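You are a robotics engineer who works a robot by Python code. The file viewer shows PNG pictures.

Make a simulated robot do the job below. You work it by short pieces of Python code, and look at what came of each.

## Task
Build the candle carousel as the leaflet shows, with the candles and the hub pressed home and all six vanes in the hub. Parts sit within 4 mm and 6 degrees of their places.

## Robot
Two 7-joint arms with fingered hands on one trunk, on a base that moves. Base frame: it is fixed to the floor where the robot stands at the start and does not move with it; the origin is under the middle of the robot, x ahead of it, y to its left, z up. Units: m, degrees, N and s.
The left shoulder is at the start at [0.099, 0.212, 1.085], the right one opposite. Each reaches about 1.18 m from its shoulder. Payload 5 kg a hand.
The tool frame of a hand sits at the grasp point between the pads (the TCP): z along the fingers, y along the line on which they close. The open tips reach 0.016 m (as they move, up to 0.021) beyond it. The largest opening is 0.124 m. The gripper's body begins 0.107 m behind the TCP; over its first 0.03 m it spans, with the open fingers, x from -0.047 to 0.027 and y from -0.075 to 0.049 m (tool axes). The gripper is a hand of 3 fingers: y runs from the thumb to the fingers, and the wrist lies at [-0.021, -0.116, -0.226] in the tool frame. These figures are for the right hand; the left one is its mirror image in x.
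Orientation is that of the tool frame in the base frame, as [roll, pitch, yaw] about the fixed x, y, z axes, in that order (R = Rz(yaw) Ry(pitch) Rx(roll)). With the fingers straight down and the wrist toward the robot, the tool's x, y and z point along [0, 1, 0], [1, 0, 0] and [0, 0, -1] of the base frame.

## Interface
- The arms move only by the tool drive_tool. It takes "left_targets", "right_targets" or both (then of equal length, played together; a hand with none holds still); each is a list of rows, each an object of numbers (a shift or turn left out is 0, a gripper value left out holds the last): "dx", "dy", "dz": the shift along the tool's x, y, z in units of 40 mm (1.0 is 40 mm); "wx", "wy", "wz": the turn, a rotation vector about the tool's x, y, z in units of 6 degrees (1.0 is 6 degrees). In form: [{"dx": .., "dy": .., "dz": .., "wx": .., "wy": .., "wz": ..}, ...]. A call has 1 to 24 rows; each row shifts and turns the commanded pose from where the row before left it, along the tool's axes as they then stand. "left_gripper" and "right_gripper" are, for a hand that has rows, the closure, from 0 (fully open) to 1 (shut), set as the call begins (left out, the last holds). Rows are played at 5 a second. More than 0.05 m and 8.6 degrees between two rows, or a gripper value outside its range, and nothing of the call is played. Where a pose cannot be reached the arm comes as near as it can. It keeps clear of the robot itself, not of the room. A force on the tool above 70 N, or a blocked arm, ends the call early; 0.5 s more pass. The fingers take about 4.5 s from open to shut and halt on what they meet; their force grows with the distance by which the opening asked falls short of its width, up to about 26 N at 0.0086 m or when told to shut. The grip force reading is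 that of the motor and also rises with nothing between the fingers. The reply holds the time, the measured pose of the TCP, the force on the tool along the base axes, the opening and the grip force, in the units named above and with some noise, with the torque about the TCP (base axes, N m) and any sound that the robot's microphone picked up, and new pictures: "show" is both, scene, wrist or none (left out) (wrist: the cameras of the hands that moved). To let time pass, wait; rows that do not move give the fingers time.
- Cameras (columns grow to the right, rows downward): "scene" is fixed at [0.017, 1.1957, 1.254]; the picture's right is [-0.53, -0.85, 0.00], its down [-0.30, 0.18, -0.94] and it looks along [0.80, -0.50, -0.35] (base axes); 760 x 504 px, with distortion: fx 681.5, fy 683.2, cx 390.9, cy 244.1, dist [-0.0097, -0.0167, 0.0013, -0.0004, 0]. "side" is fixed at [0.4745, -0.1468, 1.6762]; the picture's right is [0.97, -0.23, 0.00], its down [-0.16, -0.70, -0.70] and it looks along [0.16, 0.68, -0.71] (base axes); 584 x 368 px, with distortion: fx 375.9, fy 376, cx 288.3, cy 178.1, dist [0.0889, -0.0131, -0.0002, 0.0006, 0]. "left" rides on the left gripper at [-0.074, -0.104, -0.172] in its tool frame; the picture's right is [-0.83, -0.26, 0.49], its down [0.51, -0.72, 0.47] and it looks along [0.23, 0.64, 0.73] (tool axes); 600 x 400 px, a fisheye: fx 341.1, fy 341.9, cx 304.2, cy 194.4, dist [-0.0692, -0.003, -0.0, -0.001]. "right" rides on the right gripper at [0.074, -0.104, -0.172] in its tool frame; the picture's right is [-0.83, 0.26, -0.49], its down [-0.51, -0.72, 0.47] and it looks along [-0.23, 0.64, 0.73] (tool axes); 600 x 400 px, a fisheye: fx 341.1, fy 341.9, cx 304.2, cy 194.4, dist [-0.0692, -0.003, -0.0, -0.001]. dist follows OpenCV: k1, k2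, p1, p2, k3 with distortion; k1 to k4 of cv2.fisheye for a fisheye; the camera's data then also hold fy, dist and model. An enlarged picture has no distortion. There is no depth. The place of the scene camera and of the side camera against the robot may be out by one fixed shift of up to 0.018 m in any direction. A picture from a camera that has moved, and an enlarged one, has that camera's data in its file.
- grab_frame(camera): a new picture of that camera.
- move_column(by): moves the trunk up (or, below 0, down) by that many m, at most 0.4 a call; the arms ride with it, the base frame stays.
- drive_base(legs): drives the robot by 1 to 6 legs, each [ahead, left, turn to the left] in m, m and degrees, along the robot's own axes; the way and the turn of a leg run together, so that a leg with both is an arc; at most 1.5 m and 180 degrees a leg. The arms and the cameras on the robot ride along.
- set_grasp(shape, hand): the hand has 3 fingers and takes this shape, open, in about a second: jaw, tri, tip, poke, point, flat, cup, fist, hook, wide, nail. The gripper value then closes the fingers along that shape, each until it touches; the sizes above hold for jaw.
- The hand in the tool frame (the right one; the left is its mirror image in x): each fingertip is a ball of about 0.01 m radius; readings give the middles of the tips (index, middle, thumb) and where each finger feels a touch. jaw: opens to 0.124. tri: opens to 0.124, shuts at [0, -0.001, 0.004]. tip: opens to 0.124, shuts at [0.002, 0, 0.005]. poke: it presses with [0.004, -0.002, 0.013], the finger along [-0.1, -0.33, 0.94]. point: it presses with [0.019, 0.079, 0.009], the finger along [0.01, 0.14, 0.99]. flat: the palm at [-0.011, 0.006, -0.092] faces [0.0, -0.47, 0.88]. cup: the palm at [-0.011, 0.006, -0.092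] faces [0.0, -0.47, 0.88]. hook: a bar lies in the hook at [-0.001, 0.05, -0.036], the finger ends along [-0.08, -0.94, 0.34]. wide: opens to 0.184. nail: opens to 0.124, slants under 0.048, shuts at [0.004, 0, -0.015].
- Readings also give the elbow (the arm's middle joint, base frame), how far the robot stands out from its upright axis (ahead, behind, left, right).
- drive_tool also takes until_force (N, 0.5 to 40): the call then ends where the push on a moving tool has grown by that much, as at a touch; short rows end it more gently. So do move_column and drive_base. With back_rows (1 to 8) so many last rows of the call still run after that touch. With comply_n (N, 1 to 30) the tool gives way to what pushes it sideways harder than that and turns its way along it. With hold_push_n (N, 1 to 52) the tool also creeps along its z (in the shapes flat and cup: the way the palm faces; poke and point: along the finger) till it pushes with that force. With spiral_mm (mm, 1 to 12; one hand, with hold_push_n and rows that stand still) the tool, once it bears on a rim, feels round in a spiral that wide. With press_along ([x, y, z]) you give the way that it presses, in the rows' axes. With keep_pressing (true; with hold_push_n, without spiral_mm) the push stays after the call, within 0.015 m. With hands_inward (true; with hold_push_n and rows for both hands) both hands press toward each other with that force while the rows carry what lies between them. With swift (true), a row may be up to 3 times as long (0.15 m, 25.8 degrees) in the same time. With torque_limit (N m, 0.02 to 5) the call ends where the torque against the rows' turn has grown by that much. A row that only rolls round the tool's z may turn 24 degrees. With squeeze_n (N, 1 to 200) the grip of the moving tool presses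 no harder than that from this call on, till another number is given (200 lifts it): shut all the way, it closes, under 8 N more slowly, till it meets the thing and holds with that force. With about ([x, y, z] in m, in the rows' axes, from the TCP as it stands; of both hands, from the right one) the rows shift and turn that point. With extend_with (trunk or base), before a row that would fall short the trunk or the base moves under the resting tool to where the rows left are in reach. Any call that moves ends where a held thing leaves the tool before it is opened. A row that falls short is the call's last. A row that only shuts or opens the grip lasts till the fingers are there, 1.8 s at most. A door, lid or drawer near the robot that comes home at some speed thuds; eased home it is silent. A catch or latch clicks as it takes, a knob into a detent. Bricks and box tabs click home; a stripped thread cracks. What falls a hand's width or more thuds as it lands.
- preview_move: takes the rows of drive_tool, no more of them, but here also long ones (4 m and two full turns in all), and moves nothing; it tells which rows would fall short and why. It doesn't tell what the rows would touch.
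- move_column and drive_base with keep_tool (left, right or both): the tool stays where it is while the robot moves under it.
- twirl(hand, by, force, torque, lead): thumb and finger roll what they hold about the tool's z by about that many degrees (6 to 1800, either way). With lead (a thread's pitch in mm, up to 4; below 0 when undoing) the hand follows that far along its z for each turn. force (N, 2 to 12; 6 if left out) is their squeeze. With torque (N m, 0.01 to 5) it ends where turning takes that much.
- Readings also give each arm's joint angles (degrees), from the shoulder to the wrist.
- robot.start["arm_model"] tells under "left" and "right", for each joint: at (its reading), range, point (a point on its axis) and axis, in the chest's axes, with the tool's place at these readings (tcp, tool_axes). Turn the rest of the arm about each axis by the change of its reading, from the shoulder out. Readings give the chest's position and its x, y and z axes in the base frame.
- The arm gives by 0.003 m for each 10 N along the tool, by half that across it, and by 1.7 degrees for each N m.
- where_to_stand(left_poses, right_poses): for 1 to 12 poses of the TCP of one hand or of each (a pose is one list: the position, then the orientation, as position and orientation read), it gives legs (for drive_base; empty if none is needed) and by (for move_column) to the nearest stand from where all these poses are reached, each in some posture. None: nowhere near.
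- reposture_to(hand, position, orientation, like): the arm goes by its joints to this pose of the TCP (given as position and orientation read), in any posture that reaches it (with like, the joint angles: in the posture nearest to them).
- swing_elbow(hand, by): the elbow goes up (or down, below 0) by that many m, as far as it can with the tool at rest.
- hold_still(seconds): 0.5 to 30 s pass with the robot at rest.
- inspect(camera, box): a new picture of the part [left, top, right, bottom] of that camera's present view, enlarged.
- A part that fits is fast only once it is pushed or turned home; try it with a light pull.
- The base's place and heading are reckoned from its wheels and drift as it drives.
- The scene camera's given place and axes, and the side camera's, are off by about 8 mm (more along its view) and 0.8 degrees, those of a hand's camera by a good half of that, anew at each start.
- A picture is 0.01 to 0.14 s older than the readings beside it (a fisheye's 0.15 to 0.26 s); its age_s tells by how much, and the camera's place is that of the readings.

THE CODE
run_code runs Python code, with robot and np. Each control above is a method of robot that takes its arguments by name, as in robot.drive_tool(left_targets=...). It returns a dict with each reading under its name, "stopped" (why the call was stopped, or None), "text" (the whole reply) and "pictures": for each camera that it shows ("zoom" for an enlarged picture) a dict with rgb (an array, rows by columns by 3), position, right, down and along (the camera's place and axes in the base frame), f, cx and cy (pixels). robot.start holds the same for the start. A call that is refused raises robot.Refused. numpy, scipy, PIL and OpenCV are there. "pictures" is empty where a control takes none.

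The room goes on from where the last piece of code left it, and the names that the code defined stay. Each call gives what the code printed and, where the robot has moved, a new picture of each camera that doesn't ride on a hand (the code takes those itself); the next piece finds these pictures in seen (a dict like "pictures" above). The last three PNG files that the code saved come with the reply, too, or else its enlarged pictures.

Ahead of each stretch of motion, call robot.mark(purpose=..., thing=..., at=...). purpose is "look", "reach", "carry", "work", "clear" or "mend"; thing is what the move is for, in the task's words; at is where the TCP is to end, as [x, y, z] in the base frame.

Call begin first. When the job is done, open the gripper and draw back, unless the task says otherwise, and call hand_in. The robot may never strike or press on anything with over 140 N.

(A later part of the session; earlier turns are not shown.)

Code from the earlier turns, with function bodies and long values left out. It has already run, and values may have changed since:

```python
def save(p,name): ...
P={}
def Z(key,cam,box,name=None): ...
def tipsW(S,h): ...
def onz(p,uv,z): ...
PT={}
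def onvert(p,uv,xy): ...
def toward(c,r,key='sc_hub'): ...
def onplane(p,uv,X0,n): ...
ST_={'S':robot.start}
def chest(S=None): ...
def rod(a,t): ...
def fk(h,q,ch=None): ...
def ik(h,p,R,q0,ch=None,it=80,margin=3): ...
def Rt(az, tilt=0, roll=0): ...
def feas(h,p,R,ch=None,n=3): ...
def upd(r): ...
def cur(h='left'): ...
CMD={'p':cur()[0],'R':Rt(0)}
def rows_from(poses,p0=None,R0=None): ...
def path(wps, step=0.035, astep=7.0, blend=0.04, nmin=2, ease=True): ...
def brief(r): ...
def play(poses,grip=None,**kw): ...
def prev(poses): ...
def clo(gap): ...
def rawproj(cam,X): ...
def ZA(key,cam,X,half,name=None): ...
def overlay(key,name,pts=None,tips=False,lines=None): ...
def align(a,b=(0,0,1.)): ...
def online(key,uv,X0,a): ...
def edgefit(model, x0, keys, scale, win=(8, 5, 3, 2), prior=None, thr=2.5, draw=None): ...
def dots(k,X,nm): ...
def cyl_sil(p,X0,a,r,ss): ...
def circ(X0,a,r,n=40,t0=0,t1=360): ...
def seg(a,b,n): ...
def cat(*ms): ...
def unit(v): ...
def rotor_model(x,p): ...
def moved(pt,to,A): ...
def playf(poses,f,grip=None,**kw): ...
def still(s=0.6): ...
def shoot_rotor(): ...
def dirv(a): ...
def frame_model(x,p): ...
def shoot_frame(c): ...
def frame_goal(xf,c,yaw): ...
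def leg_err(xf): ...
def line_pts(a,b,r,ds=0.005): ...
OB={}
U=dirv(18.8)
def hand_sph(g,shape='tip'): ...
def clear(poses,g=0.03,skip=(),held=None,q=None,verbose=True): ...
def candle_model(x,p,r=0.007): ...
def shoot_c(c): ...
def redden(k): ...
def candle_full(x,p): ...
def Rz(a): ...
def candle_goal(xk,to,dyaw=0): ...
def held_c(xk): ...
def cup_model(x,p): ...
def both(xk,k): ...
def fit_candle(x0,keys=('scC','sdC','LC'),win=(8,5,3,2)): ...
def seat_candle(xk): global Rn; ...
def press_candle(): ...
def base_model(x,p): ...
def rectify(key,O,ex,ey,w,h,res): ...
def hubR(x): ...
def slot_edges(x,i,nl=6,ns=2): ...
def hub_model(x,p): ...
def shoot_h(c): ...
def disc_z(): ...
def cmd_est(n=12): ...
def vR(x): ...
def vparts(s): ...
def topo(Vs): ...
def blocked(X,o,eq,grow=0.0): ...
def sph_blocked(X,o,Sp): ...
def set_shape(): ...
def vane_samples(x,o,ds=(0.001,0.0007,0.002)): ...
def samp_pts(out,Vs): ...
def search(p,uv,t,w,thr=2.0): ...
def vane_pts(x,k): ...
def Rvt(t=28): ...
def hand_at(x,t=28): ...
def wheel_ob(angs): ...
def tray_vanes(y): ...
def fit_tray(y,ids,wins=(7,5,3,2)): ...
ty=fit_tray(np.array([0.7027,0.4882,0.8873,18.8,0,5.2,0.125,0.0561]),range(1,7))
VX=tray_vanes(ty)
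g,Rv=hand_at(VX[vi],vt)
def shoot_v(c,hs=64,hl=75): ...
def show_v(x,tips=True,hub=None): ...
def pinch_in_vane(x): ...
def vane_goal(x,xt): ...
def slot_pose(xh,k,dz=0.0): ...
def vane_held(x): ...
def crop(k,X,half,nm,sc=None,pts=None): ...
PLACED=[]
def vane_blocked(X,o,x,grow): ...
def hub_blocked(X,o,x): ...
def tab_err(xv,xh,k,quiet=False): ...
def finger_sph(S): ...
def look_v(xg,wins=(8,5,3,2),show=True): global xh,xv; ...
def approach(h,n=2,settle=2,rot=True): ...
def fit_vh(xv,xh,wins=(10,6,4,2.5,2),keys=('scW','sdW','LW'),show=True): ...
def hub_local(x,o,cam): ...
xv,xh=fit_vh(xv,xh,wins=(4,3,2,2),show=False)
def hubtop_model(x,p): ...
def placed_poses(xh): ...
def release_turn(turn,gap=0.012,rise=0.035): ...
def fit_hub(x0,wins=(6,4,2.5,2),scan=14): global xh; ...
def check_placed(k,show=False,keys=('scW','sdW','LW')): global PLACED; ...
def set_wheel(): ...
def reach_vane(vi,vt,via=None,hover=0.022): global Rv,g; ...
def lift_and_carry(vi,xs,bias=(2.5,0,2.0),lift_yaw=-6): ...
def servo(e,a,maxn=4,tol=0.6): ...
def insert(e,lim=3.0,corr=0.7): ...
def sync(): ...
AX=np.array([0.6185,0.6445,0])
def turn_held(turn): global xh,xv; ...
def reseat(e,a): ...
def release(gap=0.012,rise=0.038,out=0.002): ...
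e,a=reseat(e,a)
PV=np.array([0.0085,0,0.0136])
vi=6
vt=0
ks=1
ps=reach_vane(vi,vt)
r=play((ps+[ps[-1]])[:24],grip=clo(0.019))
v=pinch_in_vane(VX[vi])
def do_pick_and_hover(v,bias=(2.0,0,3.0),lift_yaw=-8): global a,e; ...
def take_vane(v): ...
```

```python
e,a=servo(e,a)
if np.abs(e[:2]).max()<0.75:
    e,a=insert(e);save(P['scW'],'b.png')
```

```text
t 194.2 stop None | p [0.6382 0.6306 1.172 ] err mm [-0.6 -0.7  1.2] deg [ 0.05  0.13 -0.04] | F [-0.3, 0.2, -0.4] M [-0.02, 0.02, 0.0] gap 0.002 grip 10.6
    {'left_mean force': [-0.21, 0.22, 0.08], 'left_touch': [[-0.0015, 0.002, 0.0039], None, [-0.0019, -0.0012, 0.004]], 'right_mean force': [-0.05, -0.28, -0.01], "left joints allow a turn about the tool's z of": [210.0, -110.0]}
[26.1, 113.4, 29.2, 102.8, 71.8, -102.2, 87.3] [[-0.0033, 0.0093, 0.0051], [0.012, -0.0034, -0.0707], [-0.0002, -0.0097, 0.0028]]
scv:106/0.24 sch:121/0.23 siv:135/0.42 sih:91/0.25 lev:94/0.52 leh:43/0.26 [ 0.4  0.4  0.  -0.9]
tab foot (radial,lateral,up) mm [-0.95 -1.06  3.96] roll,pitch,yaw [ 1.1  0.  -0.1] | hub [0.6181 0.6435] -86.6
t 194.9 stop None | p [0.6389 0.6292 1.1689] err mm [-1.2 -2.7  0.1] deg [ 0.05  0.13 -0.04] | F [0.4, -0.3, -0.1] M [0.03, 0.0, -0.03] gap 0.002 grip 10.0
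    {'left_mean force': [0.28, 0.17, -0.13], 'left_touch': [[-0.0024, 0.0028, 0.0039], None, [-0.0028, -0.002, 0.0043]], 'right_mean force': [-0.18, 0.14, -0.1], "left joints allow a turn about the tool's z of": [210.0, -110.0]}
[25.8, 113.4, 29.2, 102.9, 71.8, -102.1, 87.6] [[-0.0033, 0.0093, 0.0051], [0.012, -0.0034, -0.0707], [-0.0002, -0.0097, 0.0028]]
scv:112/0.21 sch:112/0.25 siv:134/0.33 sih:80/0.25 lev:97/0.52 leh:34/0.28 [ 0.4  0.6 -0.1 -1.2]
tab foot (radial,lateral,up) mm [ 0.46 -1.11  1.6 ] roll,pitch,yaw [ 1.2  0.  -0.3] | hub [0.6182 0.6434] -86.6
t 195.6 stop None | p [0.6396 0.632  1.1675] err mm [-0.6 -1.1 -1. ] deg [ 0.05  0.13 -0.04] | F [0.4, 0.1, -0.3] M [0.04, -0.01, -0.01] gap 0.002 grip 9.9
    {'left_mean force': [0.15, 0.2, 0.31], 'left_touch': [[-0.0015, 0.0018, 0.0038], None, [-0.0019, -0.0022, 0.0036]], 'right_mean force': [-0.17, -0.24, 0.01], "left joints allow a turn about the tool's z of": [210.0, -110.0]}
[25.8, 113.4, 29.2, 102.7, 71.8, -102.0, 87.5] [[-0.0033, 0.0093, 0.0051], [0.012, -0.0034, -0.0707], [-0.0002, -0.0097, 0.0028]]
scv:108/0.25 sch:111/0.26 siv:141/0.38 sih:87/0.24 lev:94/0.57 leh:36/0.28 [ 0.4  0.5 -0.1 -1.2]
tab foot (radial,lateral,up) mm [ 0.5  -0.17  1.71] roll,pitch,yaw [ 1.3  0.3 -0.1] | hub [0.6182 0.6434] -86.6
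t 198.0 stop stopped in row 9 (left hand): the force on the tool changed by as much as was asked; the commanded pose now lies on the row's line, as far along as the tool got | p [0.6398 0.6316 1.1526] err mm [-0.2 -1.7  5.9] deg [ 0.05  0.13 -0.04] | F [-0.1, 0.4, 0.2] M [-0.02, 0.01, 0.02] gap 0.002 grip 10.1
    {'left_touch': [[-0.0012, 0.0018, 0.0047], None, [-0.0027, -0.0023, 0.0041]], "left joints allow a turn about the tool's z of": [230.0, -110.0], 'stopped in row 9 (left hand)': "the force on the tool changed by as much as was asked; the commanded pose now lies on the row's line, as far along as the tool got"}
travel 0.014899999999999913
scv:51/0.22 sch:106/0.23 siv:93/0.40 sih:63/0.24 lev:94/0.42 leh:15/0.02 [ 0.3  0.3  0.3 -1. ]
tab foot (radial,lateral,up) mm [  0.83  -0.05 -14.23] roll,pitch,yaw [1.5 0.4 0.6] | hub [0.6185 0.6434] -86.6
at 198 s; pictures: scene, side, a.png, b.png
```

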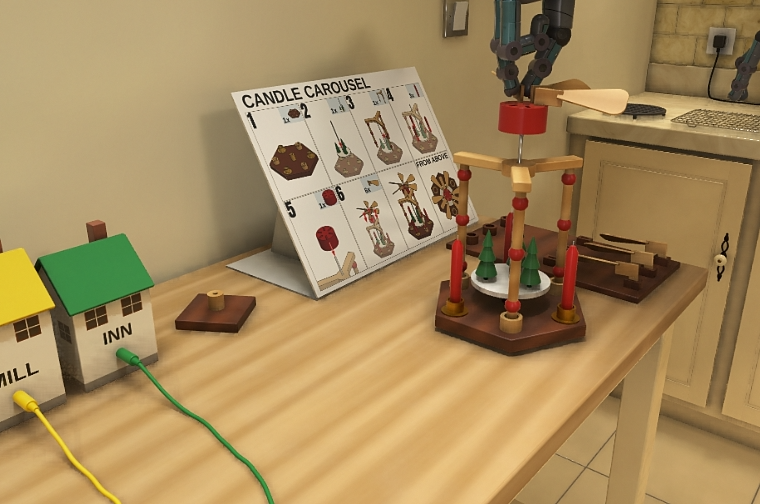

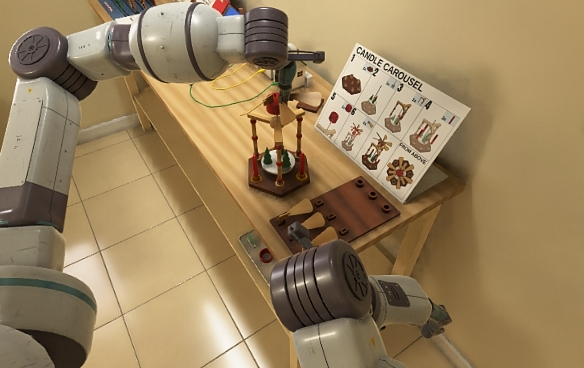

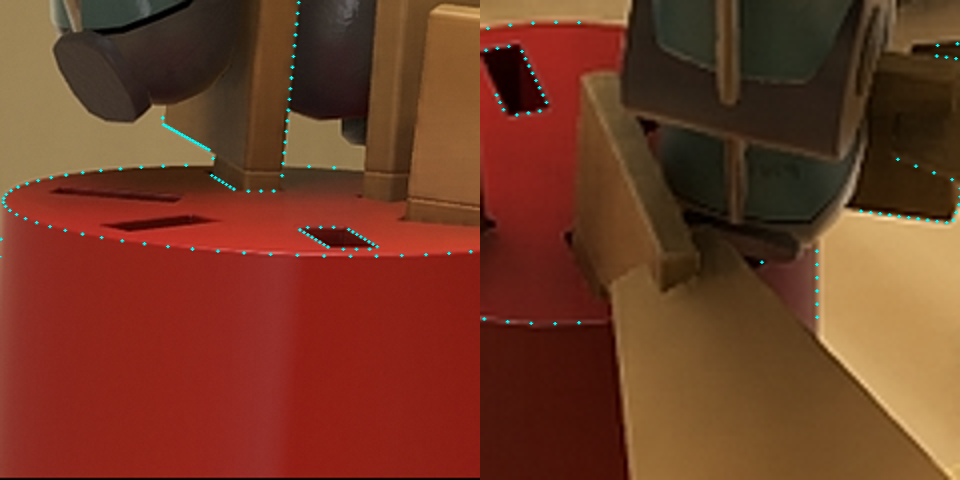

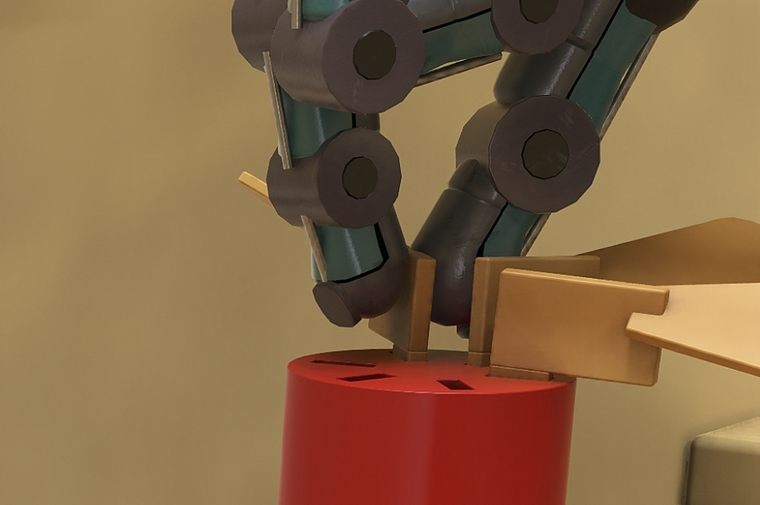

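```python
def turn_held(turn,dz=-0.0003):
    global xh,xv
    p0=CMD['p'].copy();R0=CMD['R'];pm=cur()[0];c0=np.r_[xh[:2],0];rel=np.r_[(pm-c0)[:2],0];cs=p0-rel;ce=np.r_[AX[:2]+[0.0006,0.0008],p0[2]+dz]
    n=int(np.ceil(abs(turn)/7))+2;w=np.array([min(1,(k+.7)/2.5,(n-k-.3)/2.5) for k in range(n)]);f=np.cumsum(w)/w.sum()
    arc=[(cs+(ce-cs)*a+Rz(turn*a)@rel,Rz(turn*a)@R0) for a in f]
    robot.mark(purpose='work',thing='hub',at=list(arc[-1][0]))
    r=play(arc+[arc[-1]])
    xh=np.r_[AX[:2],xh[2],0,0,xh[5]+turn];xg=slot_pose(xh,ks,xv[2]-xh[2]+cur()[0][2]-pm[2])
    return look_v(xg,wins=(14,10,6,4,2.5,2))
def finish_vane(turn):
    global e,a
    sync();e,a=turn_held(turn)
    if e[2]>-13.2: e,a=reseat(e,a*0)
    if e[2]<-12.8:
        release();PLACED.append(ks);fit_hub(xh,scan=14);check_placed(ks);return True
    return False
ok=finish_vane(-61)
```

```text
sync mm [ 0.2 -1.2 -1.9] meas-est [-0.3 -0.5  0.9]
t 200.4 stop None | p [0.6189 0.621  1.1517] err mm [-0.3  0.   0.3] deg [-0.1   0.18 -0.44] | F [0.2, -0.5, 3.1] M [0.02, 0.04, 0.02] gap 0.002 grip 9.6
    {'left_touch': [[-0.003, 0.0025, 0.0047], None, [-0.0015, -0.0012, 0.004]], "left joints allow a turn about the tool's z of": [170.0, -170.0]}
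scv:24/0.25 sch:76/0.27 siv:117/0.50 sih:46/0.25 lev:105/0.28 leh:18/0.21 [ 0.3 -0.4  0.1 -0.8]
tab foot (radial,lateral,up) mm [  1.13   0.35 -14.45] roll,pitch,yaw [ 2.2  0.1 -3.2] | hub [0.615  0.6433] -140.7
t 201.6 stop None | p [0.619  0.6208 1.1511] err mm [-0.2 -0.2  0.2] deg [ 0.    0.2  -0.24] | F [-0.7, -0.4, 0.2] M [-0.01, 0.01, 0.01] gap 0.0101 grip 0.2
    {"left joints allow a turn about the tool's z of": [170.0, -170.0]}
[[-0.004, 0.0142, 0.0055], [0.012, -0.0034, -0.0707], [-0.0009, -0.0152, 0.0029]]
t 203.3 stop None | p [0.6197 0.6182 1.1895] err mm [ 0.2 -0.8  0.1] deg [-0.12  0.27 -0.24] | F [-0.3, 0.9, -0.1] M [-0.02, 0.02, 0.04] gap 0.0134 grip 0.0
    {"left joints allow a turn about the tool's z of": [160.0, -170.0]}
[(-155.0, 112), (-141.6, 188), (-141.6, 185), (-130.6, 117), (-127.3, 123)]
hub [   0.6175    0.6437    1.1341    0.0032   -0.0038 -141.5835]
scv:58/0.77 sch:103/0.24 siv:131/0.26 sih:105/0.25 lev:86/0.25 leh:20/1.32 [ 0.3  0.2 -0.  -0.8]
vane 1 tab foot (radial,lateral,up) mm [ -2.27   1.33 -14.78] roll,pitch,yaw [4.1 3.5 0. ] | hub [0.6175 0.6438] -141.6
   total deg 5.4
at 203 s; pictures: scene, side, a.png, b.png, c.png
```

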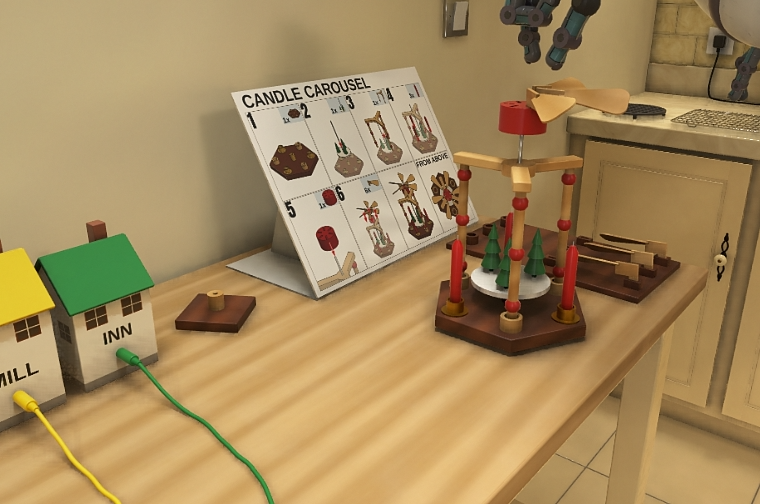

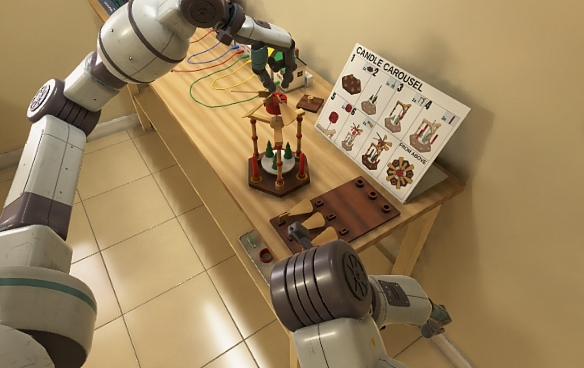

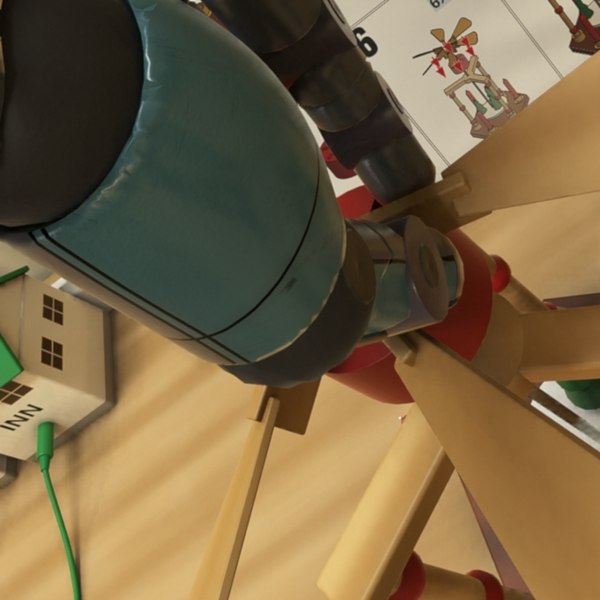

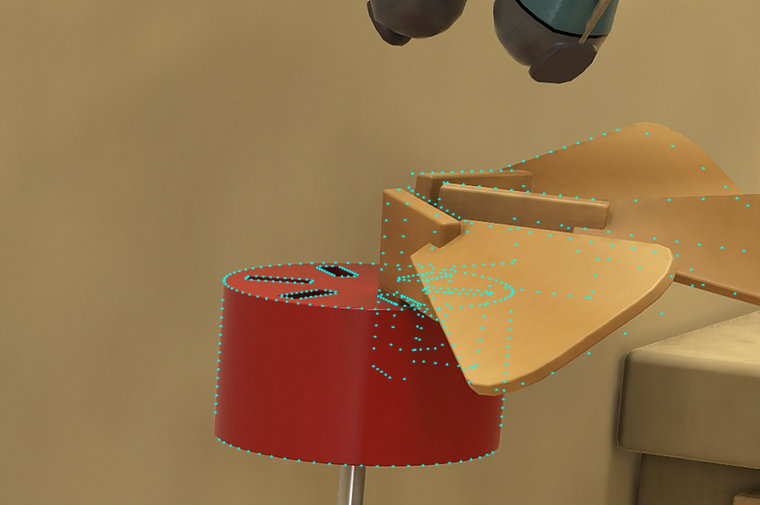

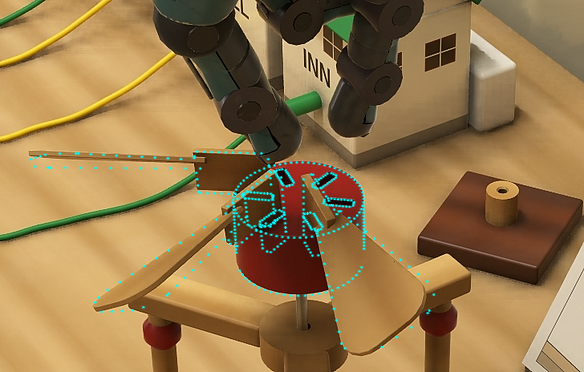

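```python
vi=1;vt=5;ks=2
ps=reach_vane(vi,vt,via=[((0.625,0.53,1.21),Rt(25,4)),((0.618,0.415,1.17),Rt(62,4)),((0.607,0.42,1.04),Rt(88,6))])
assert ps
robot.mark(purpose='reach',thing='vane',at=list(g))
r=play((ps+[ps[-1]])[:24],grip=clo(0.019));v=pinch_in_vane(VX[vi]);print(r['left_joint angles'])
shoot_v(VX[vi][:3]+U*0.025+[0,0,0.015]);show_v(VX[vi])
```

```text
17
{'frame': (51, 14, 8), 'V2': (24, 16, 0), 'hub': (44, 0, 0), 'wheel': (23, 0, 0)} q [   2.  138.   20.  111.  108. -100.  150.] elbow [0.33 0.53 1.36]
t 207.2 stop None | p [0.5925 0.4509 0.9268] err mm [-0.1 -1.1  0.6] deg [ 0.01 -0.02 -0.18] | F [0.3, -0.7, 0.1] M [0.03, 0.01, 0.0] gap 0.0209 grip 0.0
    {"left joints allow a turn about the tool's z of": [310.0, -40.0]}
pinch in vane frame mm [ 6.1 -1.  36.1]
[1.1, 137.0, 21.1, 111.1, 107.6, -100.3, 149.6]
at 207 s; pictures: scene, side, a.png, b.png, c.png
```

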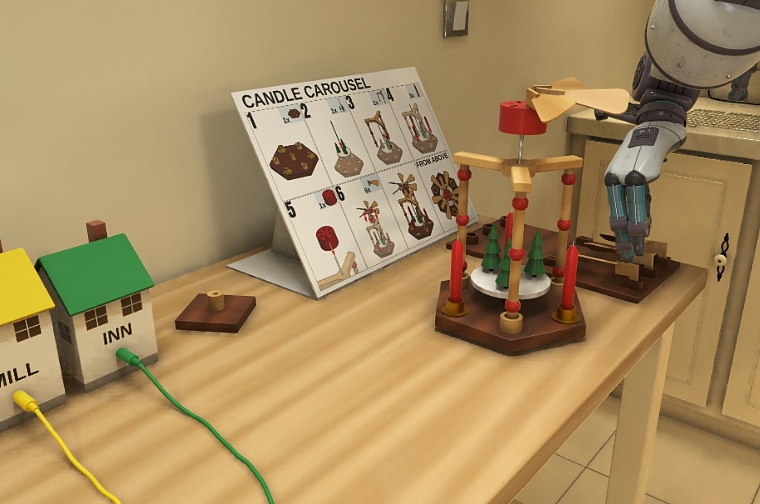

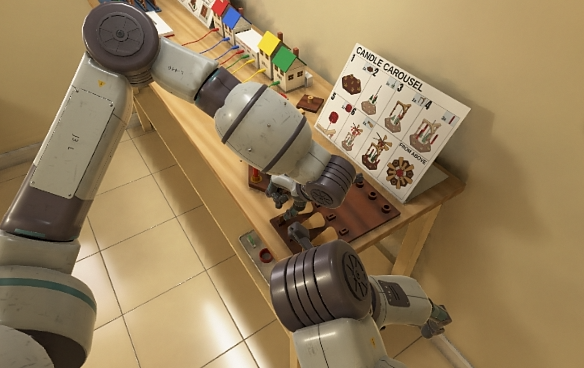

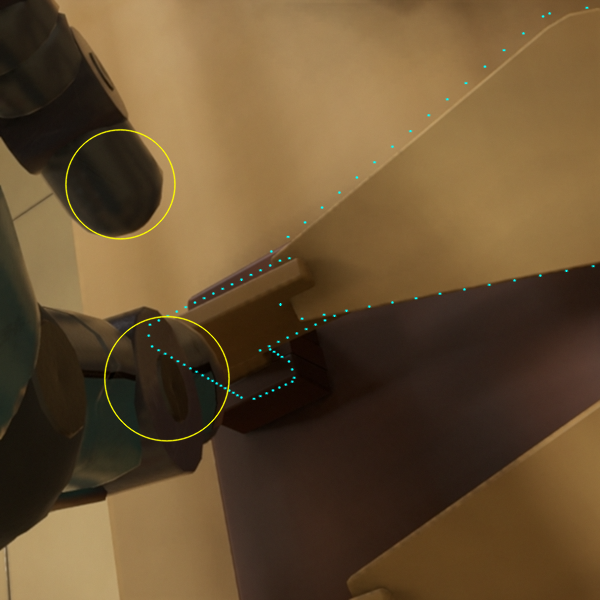

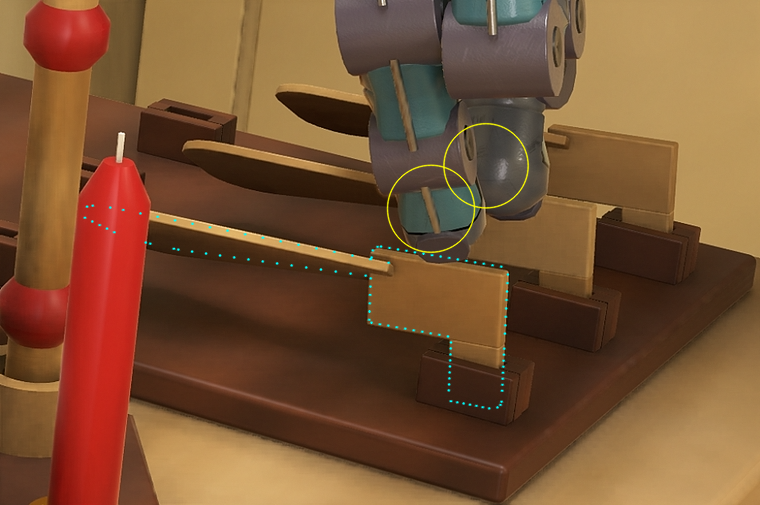

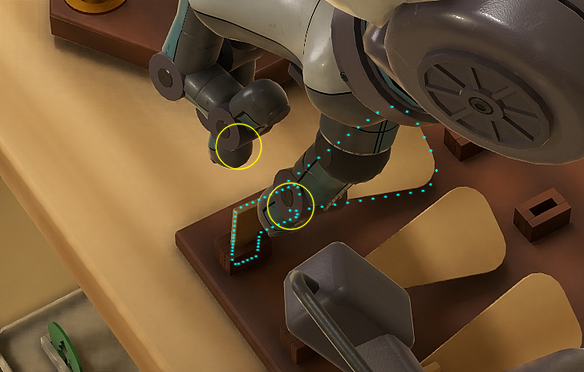

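```python
def min_clear(poses,g,held,keys):
    q=np.array(ST_['S']['left_joint angles']);H=np.vstack([hand_sph(g),held]);best=1
    for p,R in poses:
        q,ok=ik('left',p,R,q);pts=fk('left',q)[2]
        A=np.array([np.r_[pts[3]+(pts[5]-pts[3])*t,rr] for t,rr in[(0,.075),(.3,.06),(.5,.075),(.62,.082),(.75,.07),(.88,.05)]]);Sp=np.vstack([np.c_[p+H[:,:3]@R.T,H[:,3]],A])
        for k in keys: o=OB[k];best=min(best,(np.linalg.norm(Sp[:,None,:3]-o[None,:,:3],axis=-1)-Sp[:,None,3]-o[None,:,3]).min())
    return best
def lift_and_carry(vi,xs,bias=(2.0,0,3.0),lift_yaw=-6):
    x=VX[vi];g0=CMD['p'].copy();Rv=CMD['R'];zz=vR(x)[:,2];hd=vane_held(x);OB.pop(f'V{vi}',None);set_wheel()
    xs=xs+np.r_[0,0,0,bias];xs[:3]+=-dirv(xs[5])*0.0008-dirv(xs[5]+90)*0.0015+np.r_[(cur()[0]-CMD['p'])[:2]*0.5,0]
    mid=np.r_[0.645,min(0.435,x[1]+0.05),1.05,0,2,-6];mid2=np.r_[0.68,0.475,1.215,0,0,min(xs[5]+6,-12)];mid3=xs+np.r_[dirv(xs[5])*0.008,0,0,0];mid3[2]=1.205
    wp=[vane_goal(x,x+np.r_[zz*0.05,0,0,lift_yaw]),vane_goal(x,mid),vane_goal(x,mid2),vane_goal(x,mid3),vane_goal(x,xs)]
    sv=CMD['p'];CMD['p']=g0+zz*0.0192;ps=path(wp,step=0.036,blend=0.03);CMD['p']=sv
    mc=min_clear(ps[:-3],0.004,hd,['wheel','frame','hub','C1','C2']);print(len(ps),'clear',mc)
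    rr=robot.preview_move(left_targets=rows_from([(g0+zz*0.0192,Rv)]+ps))
    if 'every row' not in rr['text'] or mc<0.015: print(rr['text']);return False
    robot.mark(purpose='carry',thing='vane',at=list(wp[-1][0]-[0,0,xs[2]-xh[2]-0.002]))
    r=playf([(g0+zz*0.0048*k,Rv) for k in range(1,5)],3.0)
    if r['stopped']: return False
    r=play((ps+[ps[-1]]*4)[:24]);print(r['left_fingertips'],r['left_joint angles']);return not r['stopped']
ok=do_pick_and_hover(v,bias=(1.2,0,3.0))
```

```text
t 208.3 stop None | p [0.5919 0.4523 0.9052] err mm [-0.9 -0.4  1.7] deg [ 0.01 -0.02 -0.28] | F [0.3, -0.5, 0.9] M [0.0, -0.02, 0.04] gap 0.0209 grip 0.0
    {"left joints allow a turn about the tool's z of": [310.0, -40.0]}
pinch in vane frame mm [ 7.9  0.5 14.6]
t 210.8 stop None | p [0.5916 0.4523 0.9054] err mm [-1.2 -0.4  1.9] deg [ 0.01 -0.02 -0.18] | F [-2.3, 0.6, 0.0] M [0.01, 0.02, -0.03] gap 0.0001 grip 10.3
    {'left_mean force': [-0.37, 0.6, 0.33], 'left_touch': [[-0.0018, -0.0025, 0.0045], None, [-0.0011, -0.0062, 0.0022]], 'right_mean force': [-0.01, -0.03, 0.03], "left joints allow a turn about the tool's z of": [310.0, -40.0]}
[[-0.0038, 0.0038, 0.0048], [0.0123, -0.0039, -0.0697], [0.0001, -0.0145, 0.0033]]
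pinch in vane frame mm [ 7.6  0.6 14.8]
True
18 clear 0.03467717351517008
t 212.0 stop None | p [0.5938 0.4533 0.9218] err mm [-0.6  0.1 -0.9] deg [-0.13  0.02 -0.27] | F [0.2, 0.2, 0.0] M [-0.03, 0.01, -0.05] gap 0.0001 grip 10.0
    {'left_touch': [[-0.0038, -0.003, 0.0044], None, [-0.0014, -0.0071, 0.0042]], "left joints allow a turn about the tool's z of": [310.0, -40.0]}
t 216.5 stop None | p [0.6385 0.6343 1.1744] err mm [-1.1  0.2 -1.9] deg [ 0.04  0.18 -0.25] | F [0.0, -0.5, 0.1] M [0.0, -0.02, 0.02] gap 0.0001 grip 9.7
    {'left_mean force': [0.08, -0.16, -0.3], 'left_touch': [[-0.0031, -0.0031, 0.004], None, [-0.0017, -0.0064, 0.0032]], 'right_mean force': [-0.07, -0.04, -0.09], "left joints allow a turn about the tool's z of": [180.0, -70.0]}
[[-0.0038, 0.0038, 0.0048], [0.0118, -0.0023, -0.0709], [0.0001, -0.0145, 0.0033]] [27.5, 124.2, 18.7, 98.7, 80.7, -98.7, 89.6]
True
scv:48/0.47 sch:77/0.24 siv:53/0.57 sih:78/0.25 lev:24/0.82 leh:47/0.29 [ 0.3  0.6 -0.1 -0.9]
tab foot (radial,lateral,up) mm [-2.04  0.3   8.66] roll,pitch,yaw [2.8 3.1 8.6] | hub [0.6175 0.6438] -141.9
pinch in vane frame mm [ 7.  -1.5 11.9]
at 217 s; pictures: scene, side, a.png, b.png, c.png
```

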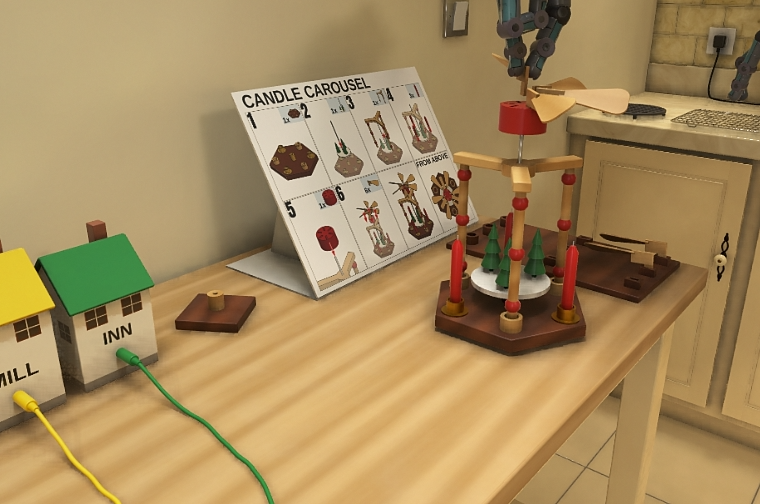

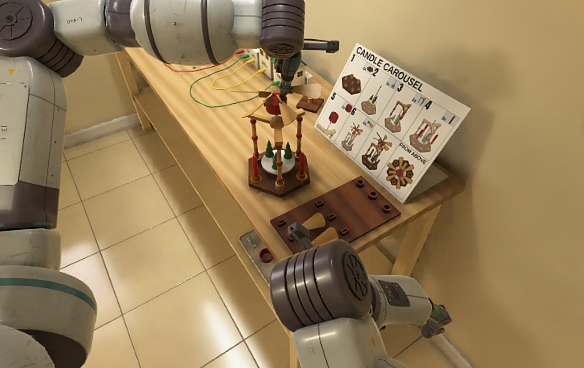

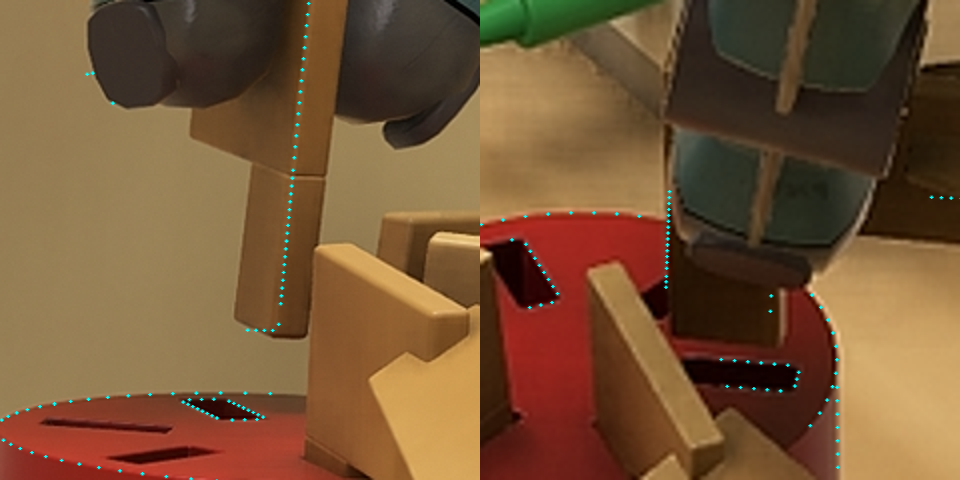

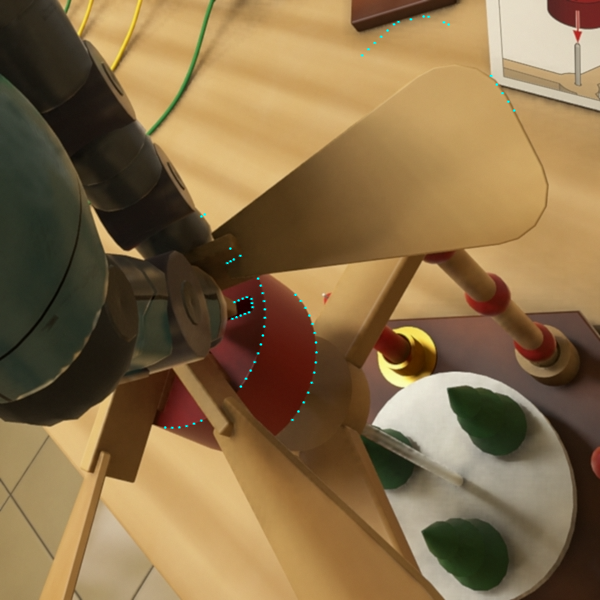

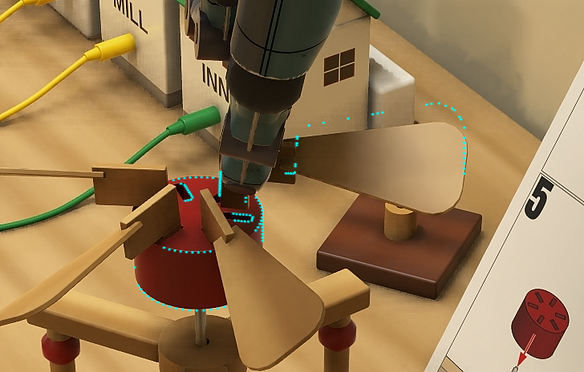

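```python
def guess_from_tips(ang):
    t=tipsW(ST_['S'],'left');m=(t[0]+t[2])/2;x=np.r_[0,0,0,ang];x[:3]=m-vR(x)@[0.007,0.0003,0.0122];return x
xg=guess_from_tips([0,0,xh[5]+60*ks]);tab_err(xg,xh,ks)
e,a=look_v(xg,wins=(12,8,5,3,2,2),show='all');pinch_in_vane(xv)
```

```text
tab foot (radial,lateral,up) mm [ 0.83 -5.8   7.27] roll,pitch,yaw [0. 0. 0.] | hub [0.6175 0.6438] -141.9
scv:93/0.31 sch:77/0.24 siv:124/0.28 sih:76/0.23 lev:113/0.47 leh:43/0.26 [ 0.4  0.1 -0.2 -1.1]
tab foot (radial,lateral,up) mm [-0.44 -4.33  7.79] roll,pitch,yaw [ 2.7  0.9 -0.5] | hub [0.6175 0.6439] -141.8
pinch in vane frame mm [ 6.7  4.3 12.2]
at 217 s; pictures: a.png, b.png, c.png
```

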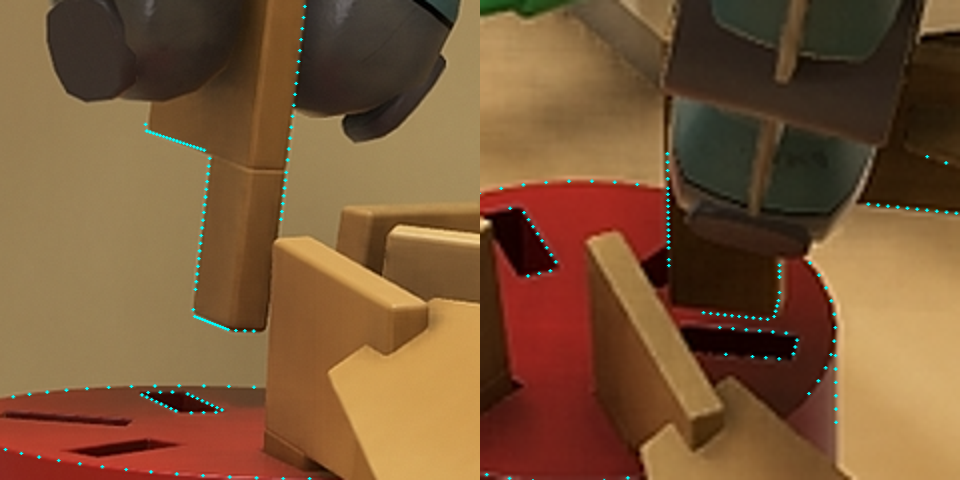

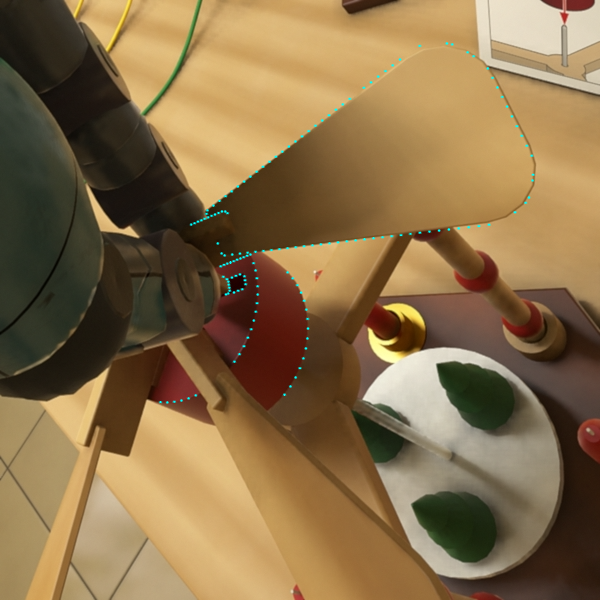

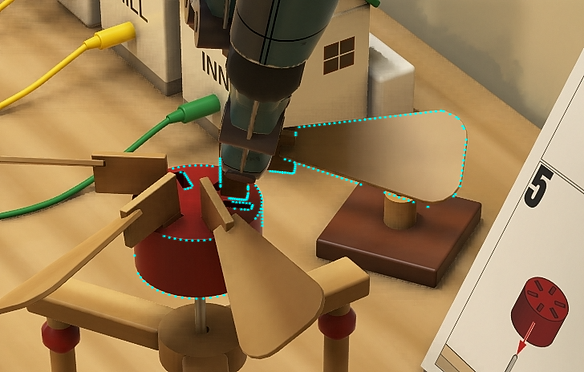

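```python
e,a=servo(e,a,maxn=5)
if np.abs(e[:2]).max()<0.75:
    e,a=insert(e);save(P['scW'],'b.png')
```

```text
t 217.4 stop None | p [0.641  0.6398 1.173 ] err mm [-0.7  0.1  0.2] deg [0.03 0.21 0.03] | F [-0.6, -0.5, -0.7] M [-0.02, 0.0, 0.0] gap 0.0001 grip 10.2
    {'left_mean force': [-0.32, 0.27, 0.41], 'left_touch': [[-0.0032, -0.0026, 0.0039], None, [-0.0029, -0.0067, 0.0042]], 'right_mean force': [-0.19, -0.12, -0.1], "left joints allow a turn about the tool's z of": [180.0, -70.0]}
[27.0, 123.5, 19.2, 96.5, 82.5, -98.5, 88.6] [[-0.0038, 0.0038, 0.0048], [0.0118, -0.0023, -0.0709], [0.0001, -0.0145, 0.0033]]
scv:106/0.38 sch:77/0.23 siv:141/0.32 sih:80/0.21 lev:105/0.72 leh:45/0.27 [ 0.2  0.6 -0.  -1. ]
tab foot (radial,lateral,up) mm [-0.25  0.22  6.01] roll,pitch,yaw [ 0.1 -0.3 -0. ] | hub [0.6174 0.6439] -142.1
t 218.1 stop None | p [0.6403 0.6388 1.169 ] err mm [-1.5 -0.6  0.2] deg [ 0.13  0.19 -0.08] | F [-0.3, -0.7, -0.3] M [0.02, 0.01, 0.0] gap 0.0001 grip 10.1
    {'left_mean force': [-0.15, -0.22, 0.4], 'left_touch': [[-0.0023, -0.0031, 0.004], None, [-0.0021, -0.0073, 0.0048]], 'right_mean force': [0.15, 0.14, -0.04], "left joints allow a turn about the tool's z of": [180.0, -80.0]}
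[26.9, 123.3, 19.1, 96.9, 82.4, -98.4, 89.1] [[-0.0038, 0.0038, 0.0048], [0.0118, -0.0023, -0.0709], [0.0001, -0.0145, 0.0033]]
scv:105/0.27 sch:65/0.22 siv:132/0.42 sih:64/0.24 lev:111/0.53 leh:34/0.29 [ 0.4  0.5  0.2 -1. ]
tab foot (radial,lateral,up) mm [ 0.4  -0.4   1.39] roll,pitch,yaw [ 0.3 -0.3 -0.3] | hub [0.6173 0.644 ] -141.9
t 220.5 stop stopped in row 9 (left hand): the force on the tool changed by as much as was asked; the commanded pose now lies on the row's line, as far along as the tool got | p [0.6402 0.6385 1.1531] err mm [-1.5 -1.3  5.7] deg [-0.01  0.01 -0.07] | F [-1.0, -0.1, 1.1] M [0.0, -0.02, -0.01] gap 0.0001 grip 10.0
    {'left_touch': [[-0.0033, -0.0031, 0.0041], None, [-0.0022, -0.0071, 0.0049]], "left joints allow a turn about the tool's z of": [180.0, -80.0], 'stopped in row 9 (left hand)': "the force on the tool changed by as much as was asked; the commanded pose now lies on the row's line, as far along as the tool got"}
travel 0.015900000000000025
scv:52/0.23 sch:54/0.25 siv:84/0.23 sih:49/0.22 lev:89/0.57 leh:16/0.13 [ 0.5  0.6  0.2 -1. ]
tab foot (radial,lateral,up) mm [  0.29  -0.03 -14.14] roll,pitch,yaw [ 0.2  0.1 -0. ] | hub [0.6178 0.6438] -141.4
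at 220 s; pictures: scene, side, a.png, b.png
```

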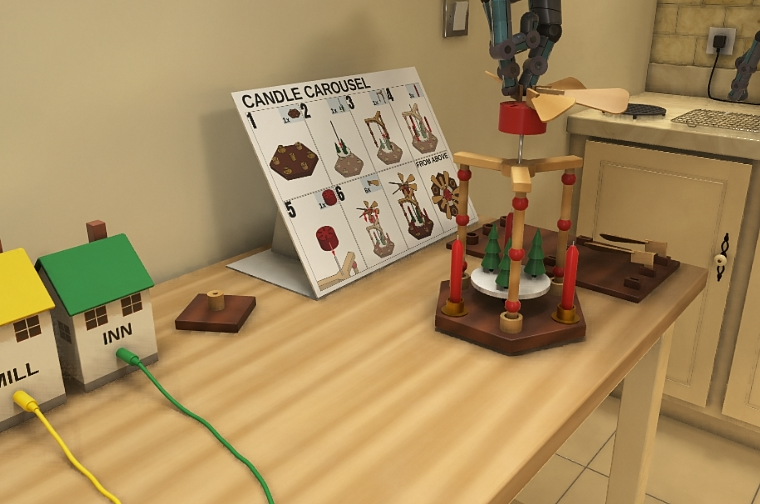

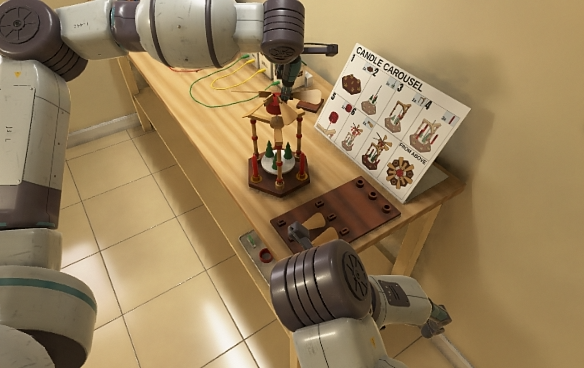

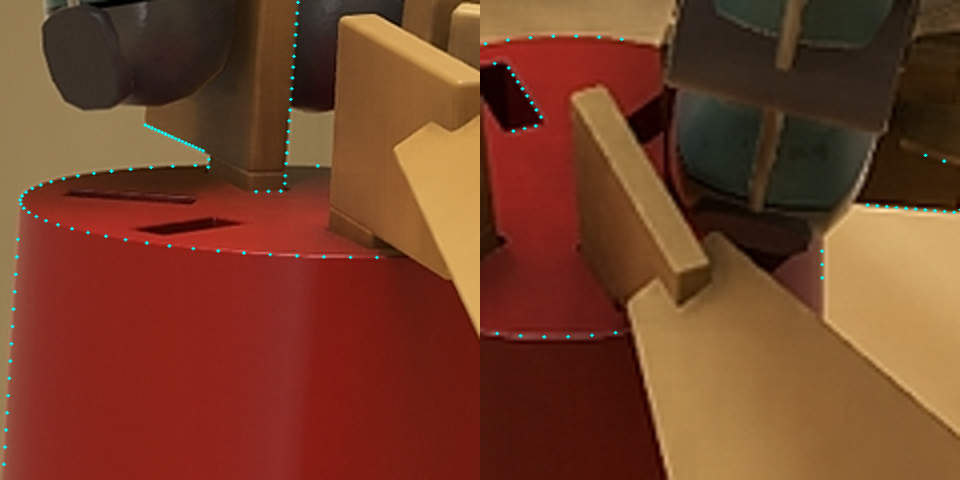

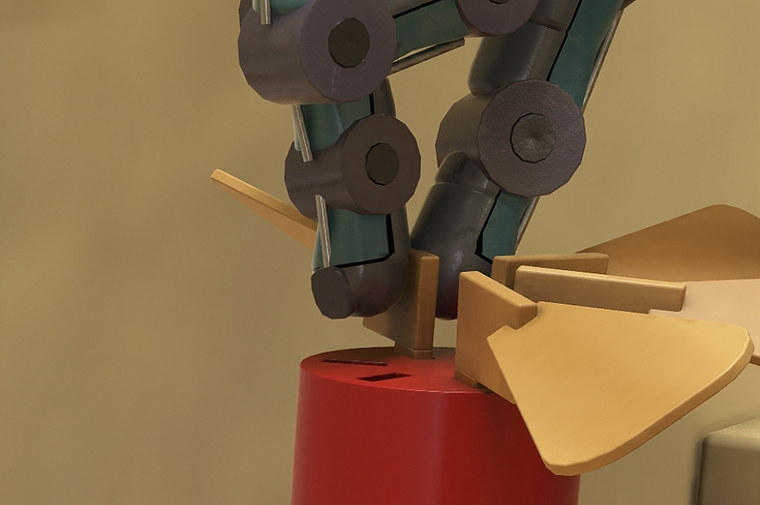

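```python
def release(gap=0.012,rise=0.038,out=0.002):
    p0=CMD['p'].copy();R0=CMD['R'];ro=dirv(xh[5]+60*ks);t0=np.array(ST_['S']['left_fingertips'])
    robot.mark(purpose='clear',thing='vane',at=list(p0+[0,0,rise]))
    r=play([(p0-[0,0,0.0003],R0)],grip=clo(gap));t1=np.array(r['left_fingertips']);print(t1.tolist())
    dy=(t0[0,1]+t0[2,1]-t1[0,1]-t1[2,1])/2;dy=dy if abs(dy)>0.0015 else 0;print('recentre',dy)
    shoot_v(np.r_[xh[:2],1.15],hl=105);save(P['LW'],'a.png')
    r=play([(p0+(ro*out+R0[:,1]*dy*0.8)*min(1,z/0.004)+[0,0,z],R0) for z in(0.002,0.006,0.012,0.02,0.03,rise)])
ok=finish_vane(-66)
```

```text
sync mm [-0.3 -0.4  0. ] meas-est [-1.2 -0.9  0.2]
t 223.1 stop None | p [0.6248 0.6223 1.1524] err mm [ 1.4 -0.4 -0.2] deg [-0.04 -0.21 -0.39] | F [0.3, 0.3, 1.9] M [-0.01, -0.02, 0.0] gap 0.0001 grip 9.7
    {'left_touch': [[-0.0033, -0.0029, 0.0036], None, [-0.0014, -0.006, 0.0035]], "left joints allow a turn about the tool's z of": [170.0, -170.0]}
scv:24/0.25 sch:36/0.32 siv:104/0.32 sih:42/0.26 lev:100/0.48 leh:17/0.18 [ 0.4  0.4  0.2 -0.7]
tab foot (radial,lateral,up) mm [  1.13   1.21 -14.17] roll,pitch,yaw [ 3.1 -0.1 -2.3] | hub [0.6165 0.6439] -203.3
t 224.7 stop None | p [0.6226 0.622  1.1522] err mm [-0.8 -0.7 -0.1] deg [-0.07 -0.11 -0.18] | F [-0.4, 0.5, -0.4] M [0.02, -0.03, 0.03] gap 0.0169 grip 0.1
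    {"left joints allow a turn about the tool's z of": [170.0, -170.0]}
[[-0.0016, 0.0154, 0.0048], [0.0127, -0.0032, -0.0594], [-0.0007, -0.0221, 0.0035]]
recentre -0.0016000000000000007
t 226.3 stop None | p [0.6214 0.6198 1.1904] err mm [-1.  -0.7 -0.1] deg [-0.18 -0.03 -0.27] | F [-0.3, 0.3, 0.2] M [0.0, 0.0, -0.01] gap 0.0128 grip 0.1
    {"left joints allow a turn about the tool's z of": [140.0, -160.0]}
[(-218.5, 111), (-218.5, 113), (-203.6, 147), (-203.6, 146), (-191.9, 100)]
hub [   0.6167    0.6446    1.134    -0.0002   -0.0074 -203.6265]
scv:62/0.72 sch:62/0.26 siv:130/0.33 sih:98/0.25 lev:87/0.31 leh:41/0.29 [ 0.5  0.4  0.5 -0.8]
vane 2 tab foot (radial,lateral,up) mm [ -0.02   1.02 -14.85] roll,pitch,yaw [3.9 2.7 0.4] | hub [0.6165 0.6449] -204.0
   total deg 4.8
at 226 s; pictures: scene, side, a.png, b.png, c.png
```

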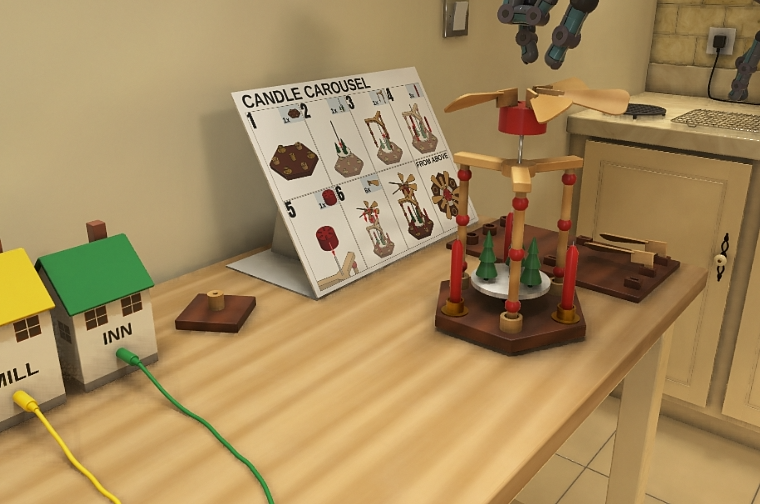

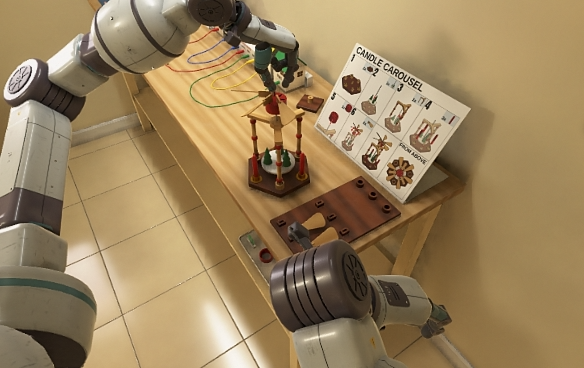

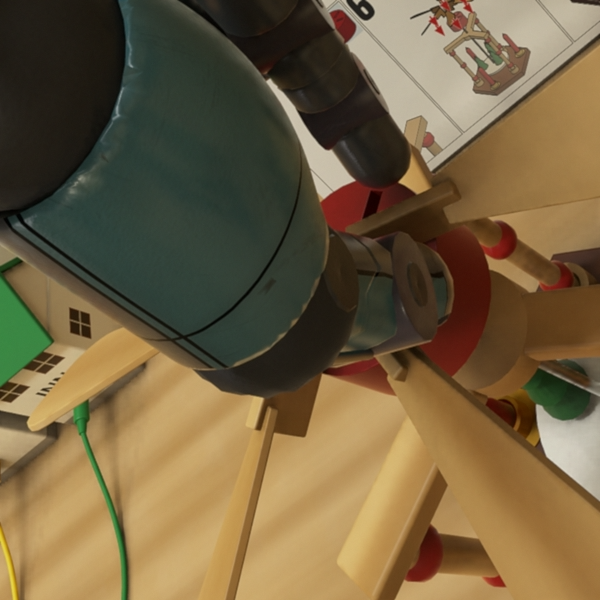

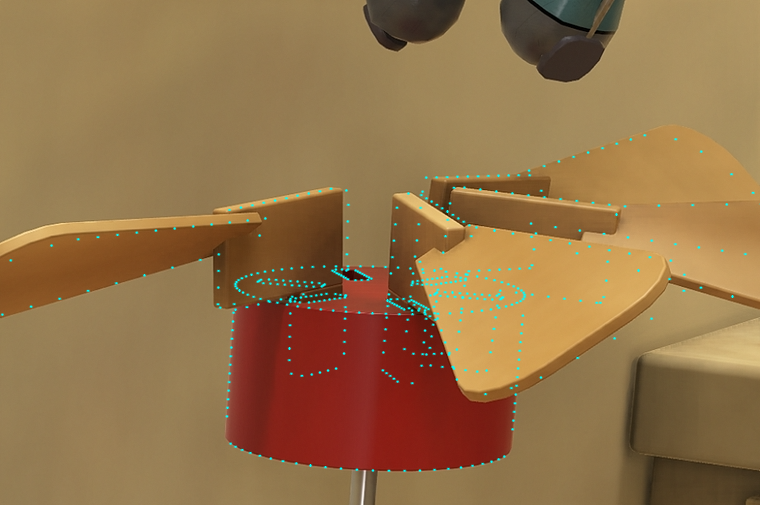

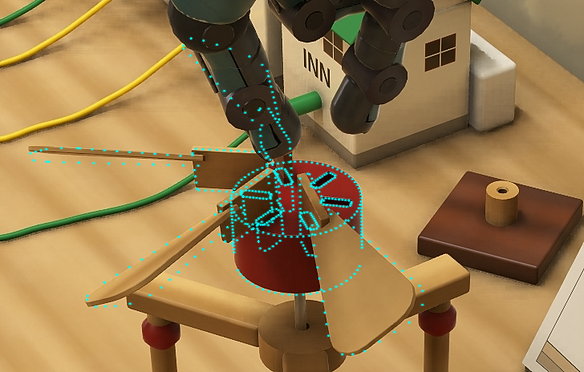

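```python
TC=np.array([PT[k] for k in('T1','T2','T3','T4')]);tcen=TC.mean(0)
def tray_model(x,p):
    c=(TC-tcen)@Rz(x[2]).T+tcen+[x[0],x[1],0]
    return cat(*[seg(c[i],c[(i+1)%4],50) for i in ((2,) if p['cam']=='scene' else (0,1,3))]+([seg(c[0],c[1],60),seg(c[1],c[2],40)] if p['cam']=='scene' else []))
t_old=edgefit(tray_model,[0,0,0],['scV','sdV'],[.001,.001,1],win=(6,4,2));print(t_old)
Z('scV2','scene',[520,200,690,310]);Z('sdV2','side',[262,170,392,255])
t_new=edgefit(tray_model,t_old+[0.001,-0.002,0.5],['scV2','sdV2'],[.001,.001,1],win=(14,10,6,4,2));print(t_new)
VX0=tray_vanes(ty)
def upd_vanes(t_new):
    for i in(2,3):
        x=VX0[i].copy();x[:3]=Rz(t_new[2]-t_old[2])@(x[:3]-tcen-np.r_[t_old[:2],0])+tcen+np.r_[t_new[:2],0];x[5]+=t_new[2]-t_old[2];x[2]-=0.0003;VX[i]=x;print(i,x,(x-VX0[i])[:2]*1000)
upd_vanes(t_new)
for k,nm in(('scV2','a.png'),('sdV2','b.png')): dots(k,np.vstack([vane_pts(VX[i],k)[::2] for i in(2,3)]+[tray_model(t_new,P[k])[0]]),nm)
```

```text
fit: n [62, 121] med|r| [0.43, 0.51]
[-0.0013  0.0007  0.0393]
fit: n [39, 97] med|r| [1.06, 0.13]
[-0.004  -0.0004  0.3247]
2 [ 0.5998  0.3939  0.8868  0.      5.     18.9546] [-2.4233 -1.7613]
3 [ 0.618   0.3409  0.8868  0.      5.     18.9546] [-2.1593 -1.6713]
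at 226 s; pictures: a.png, b.png
```

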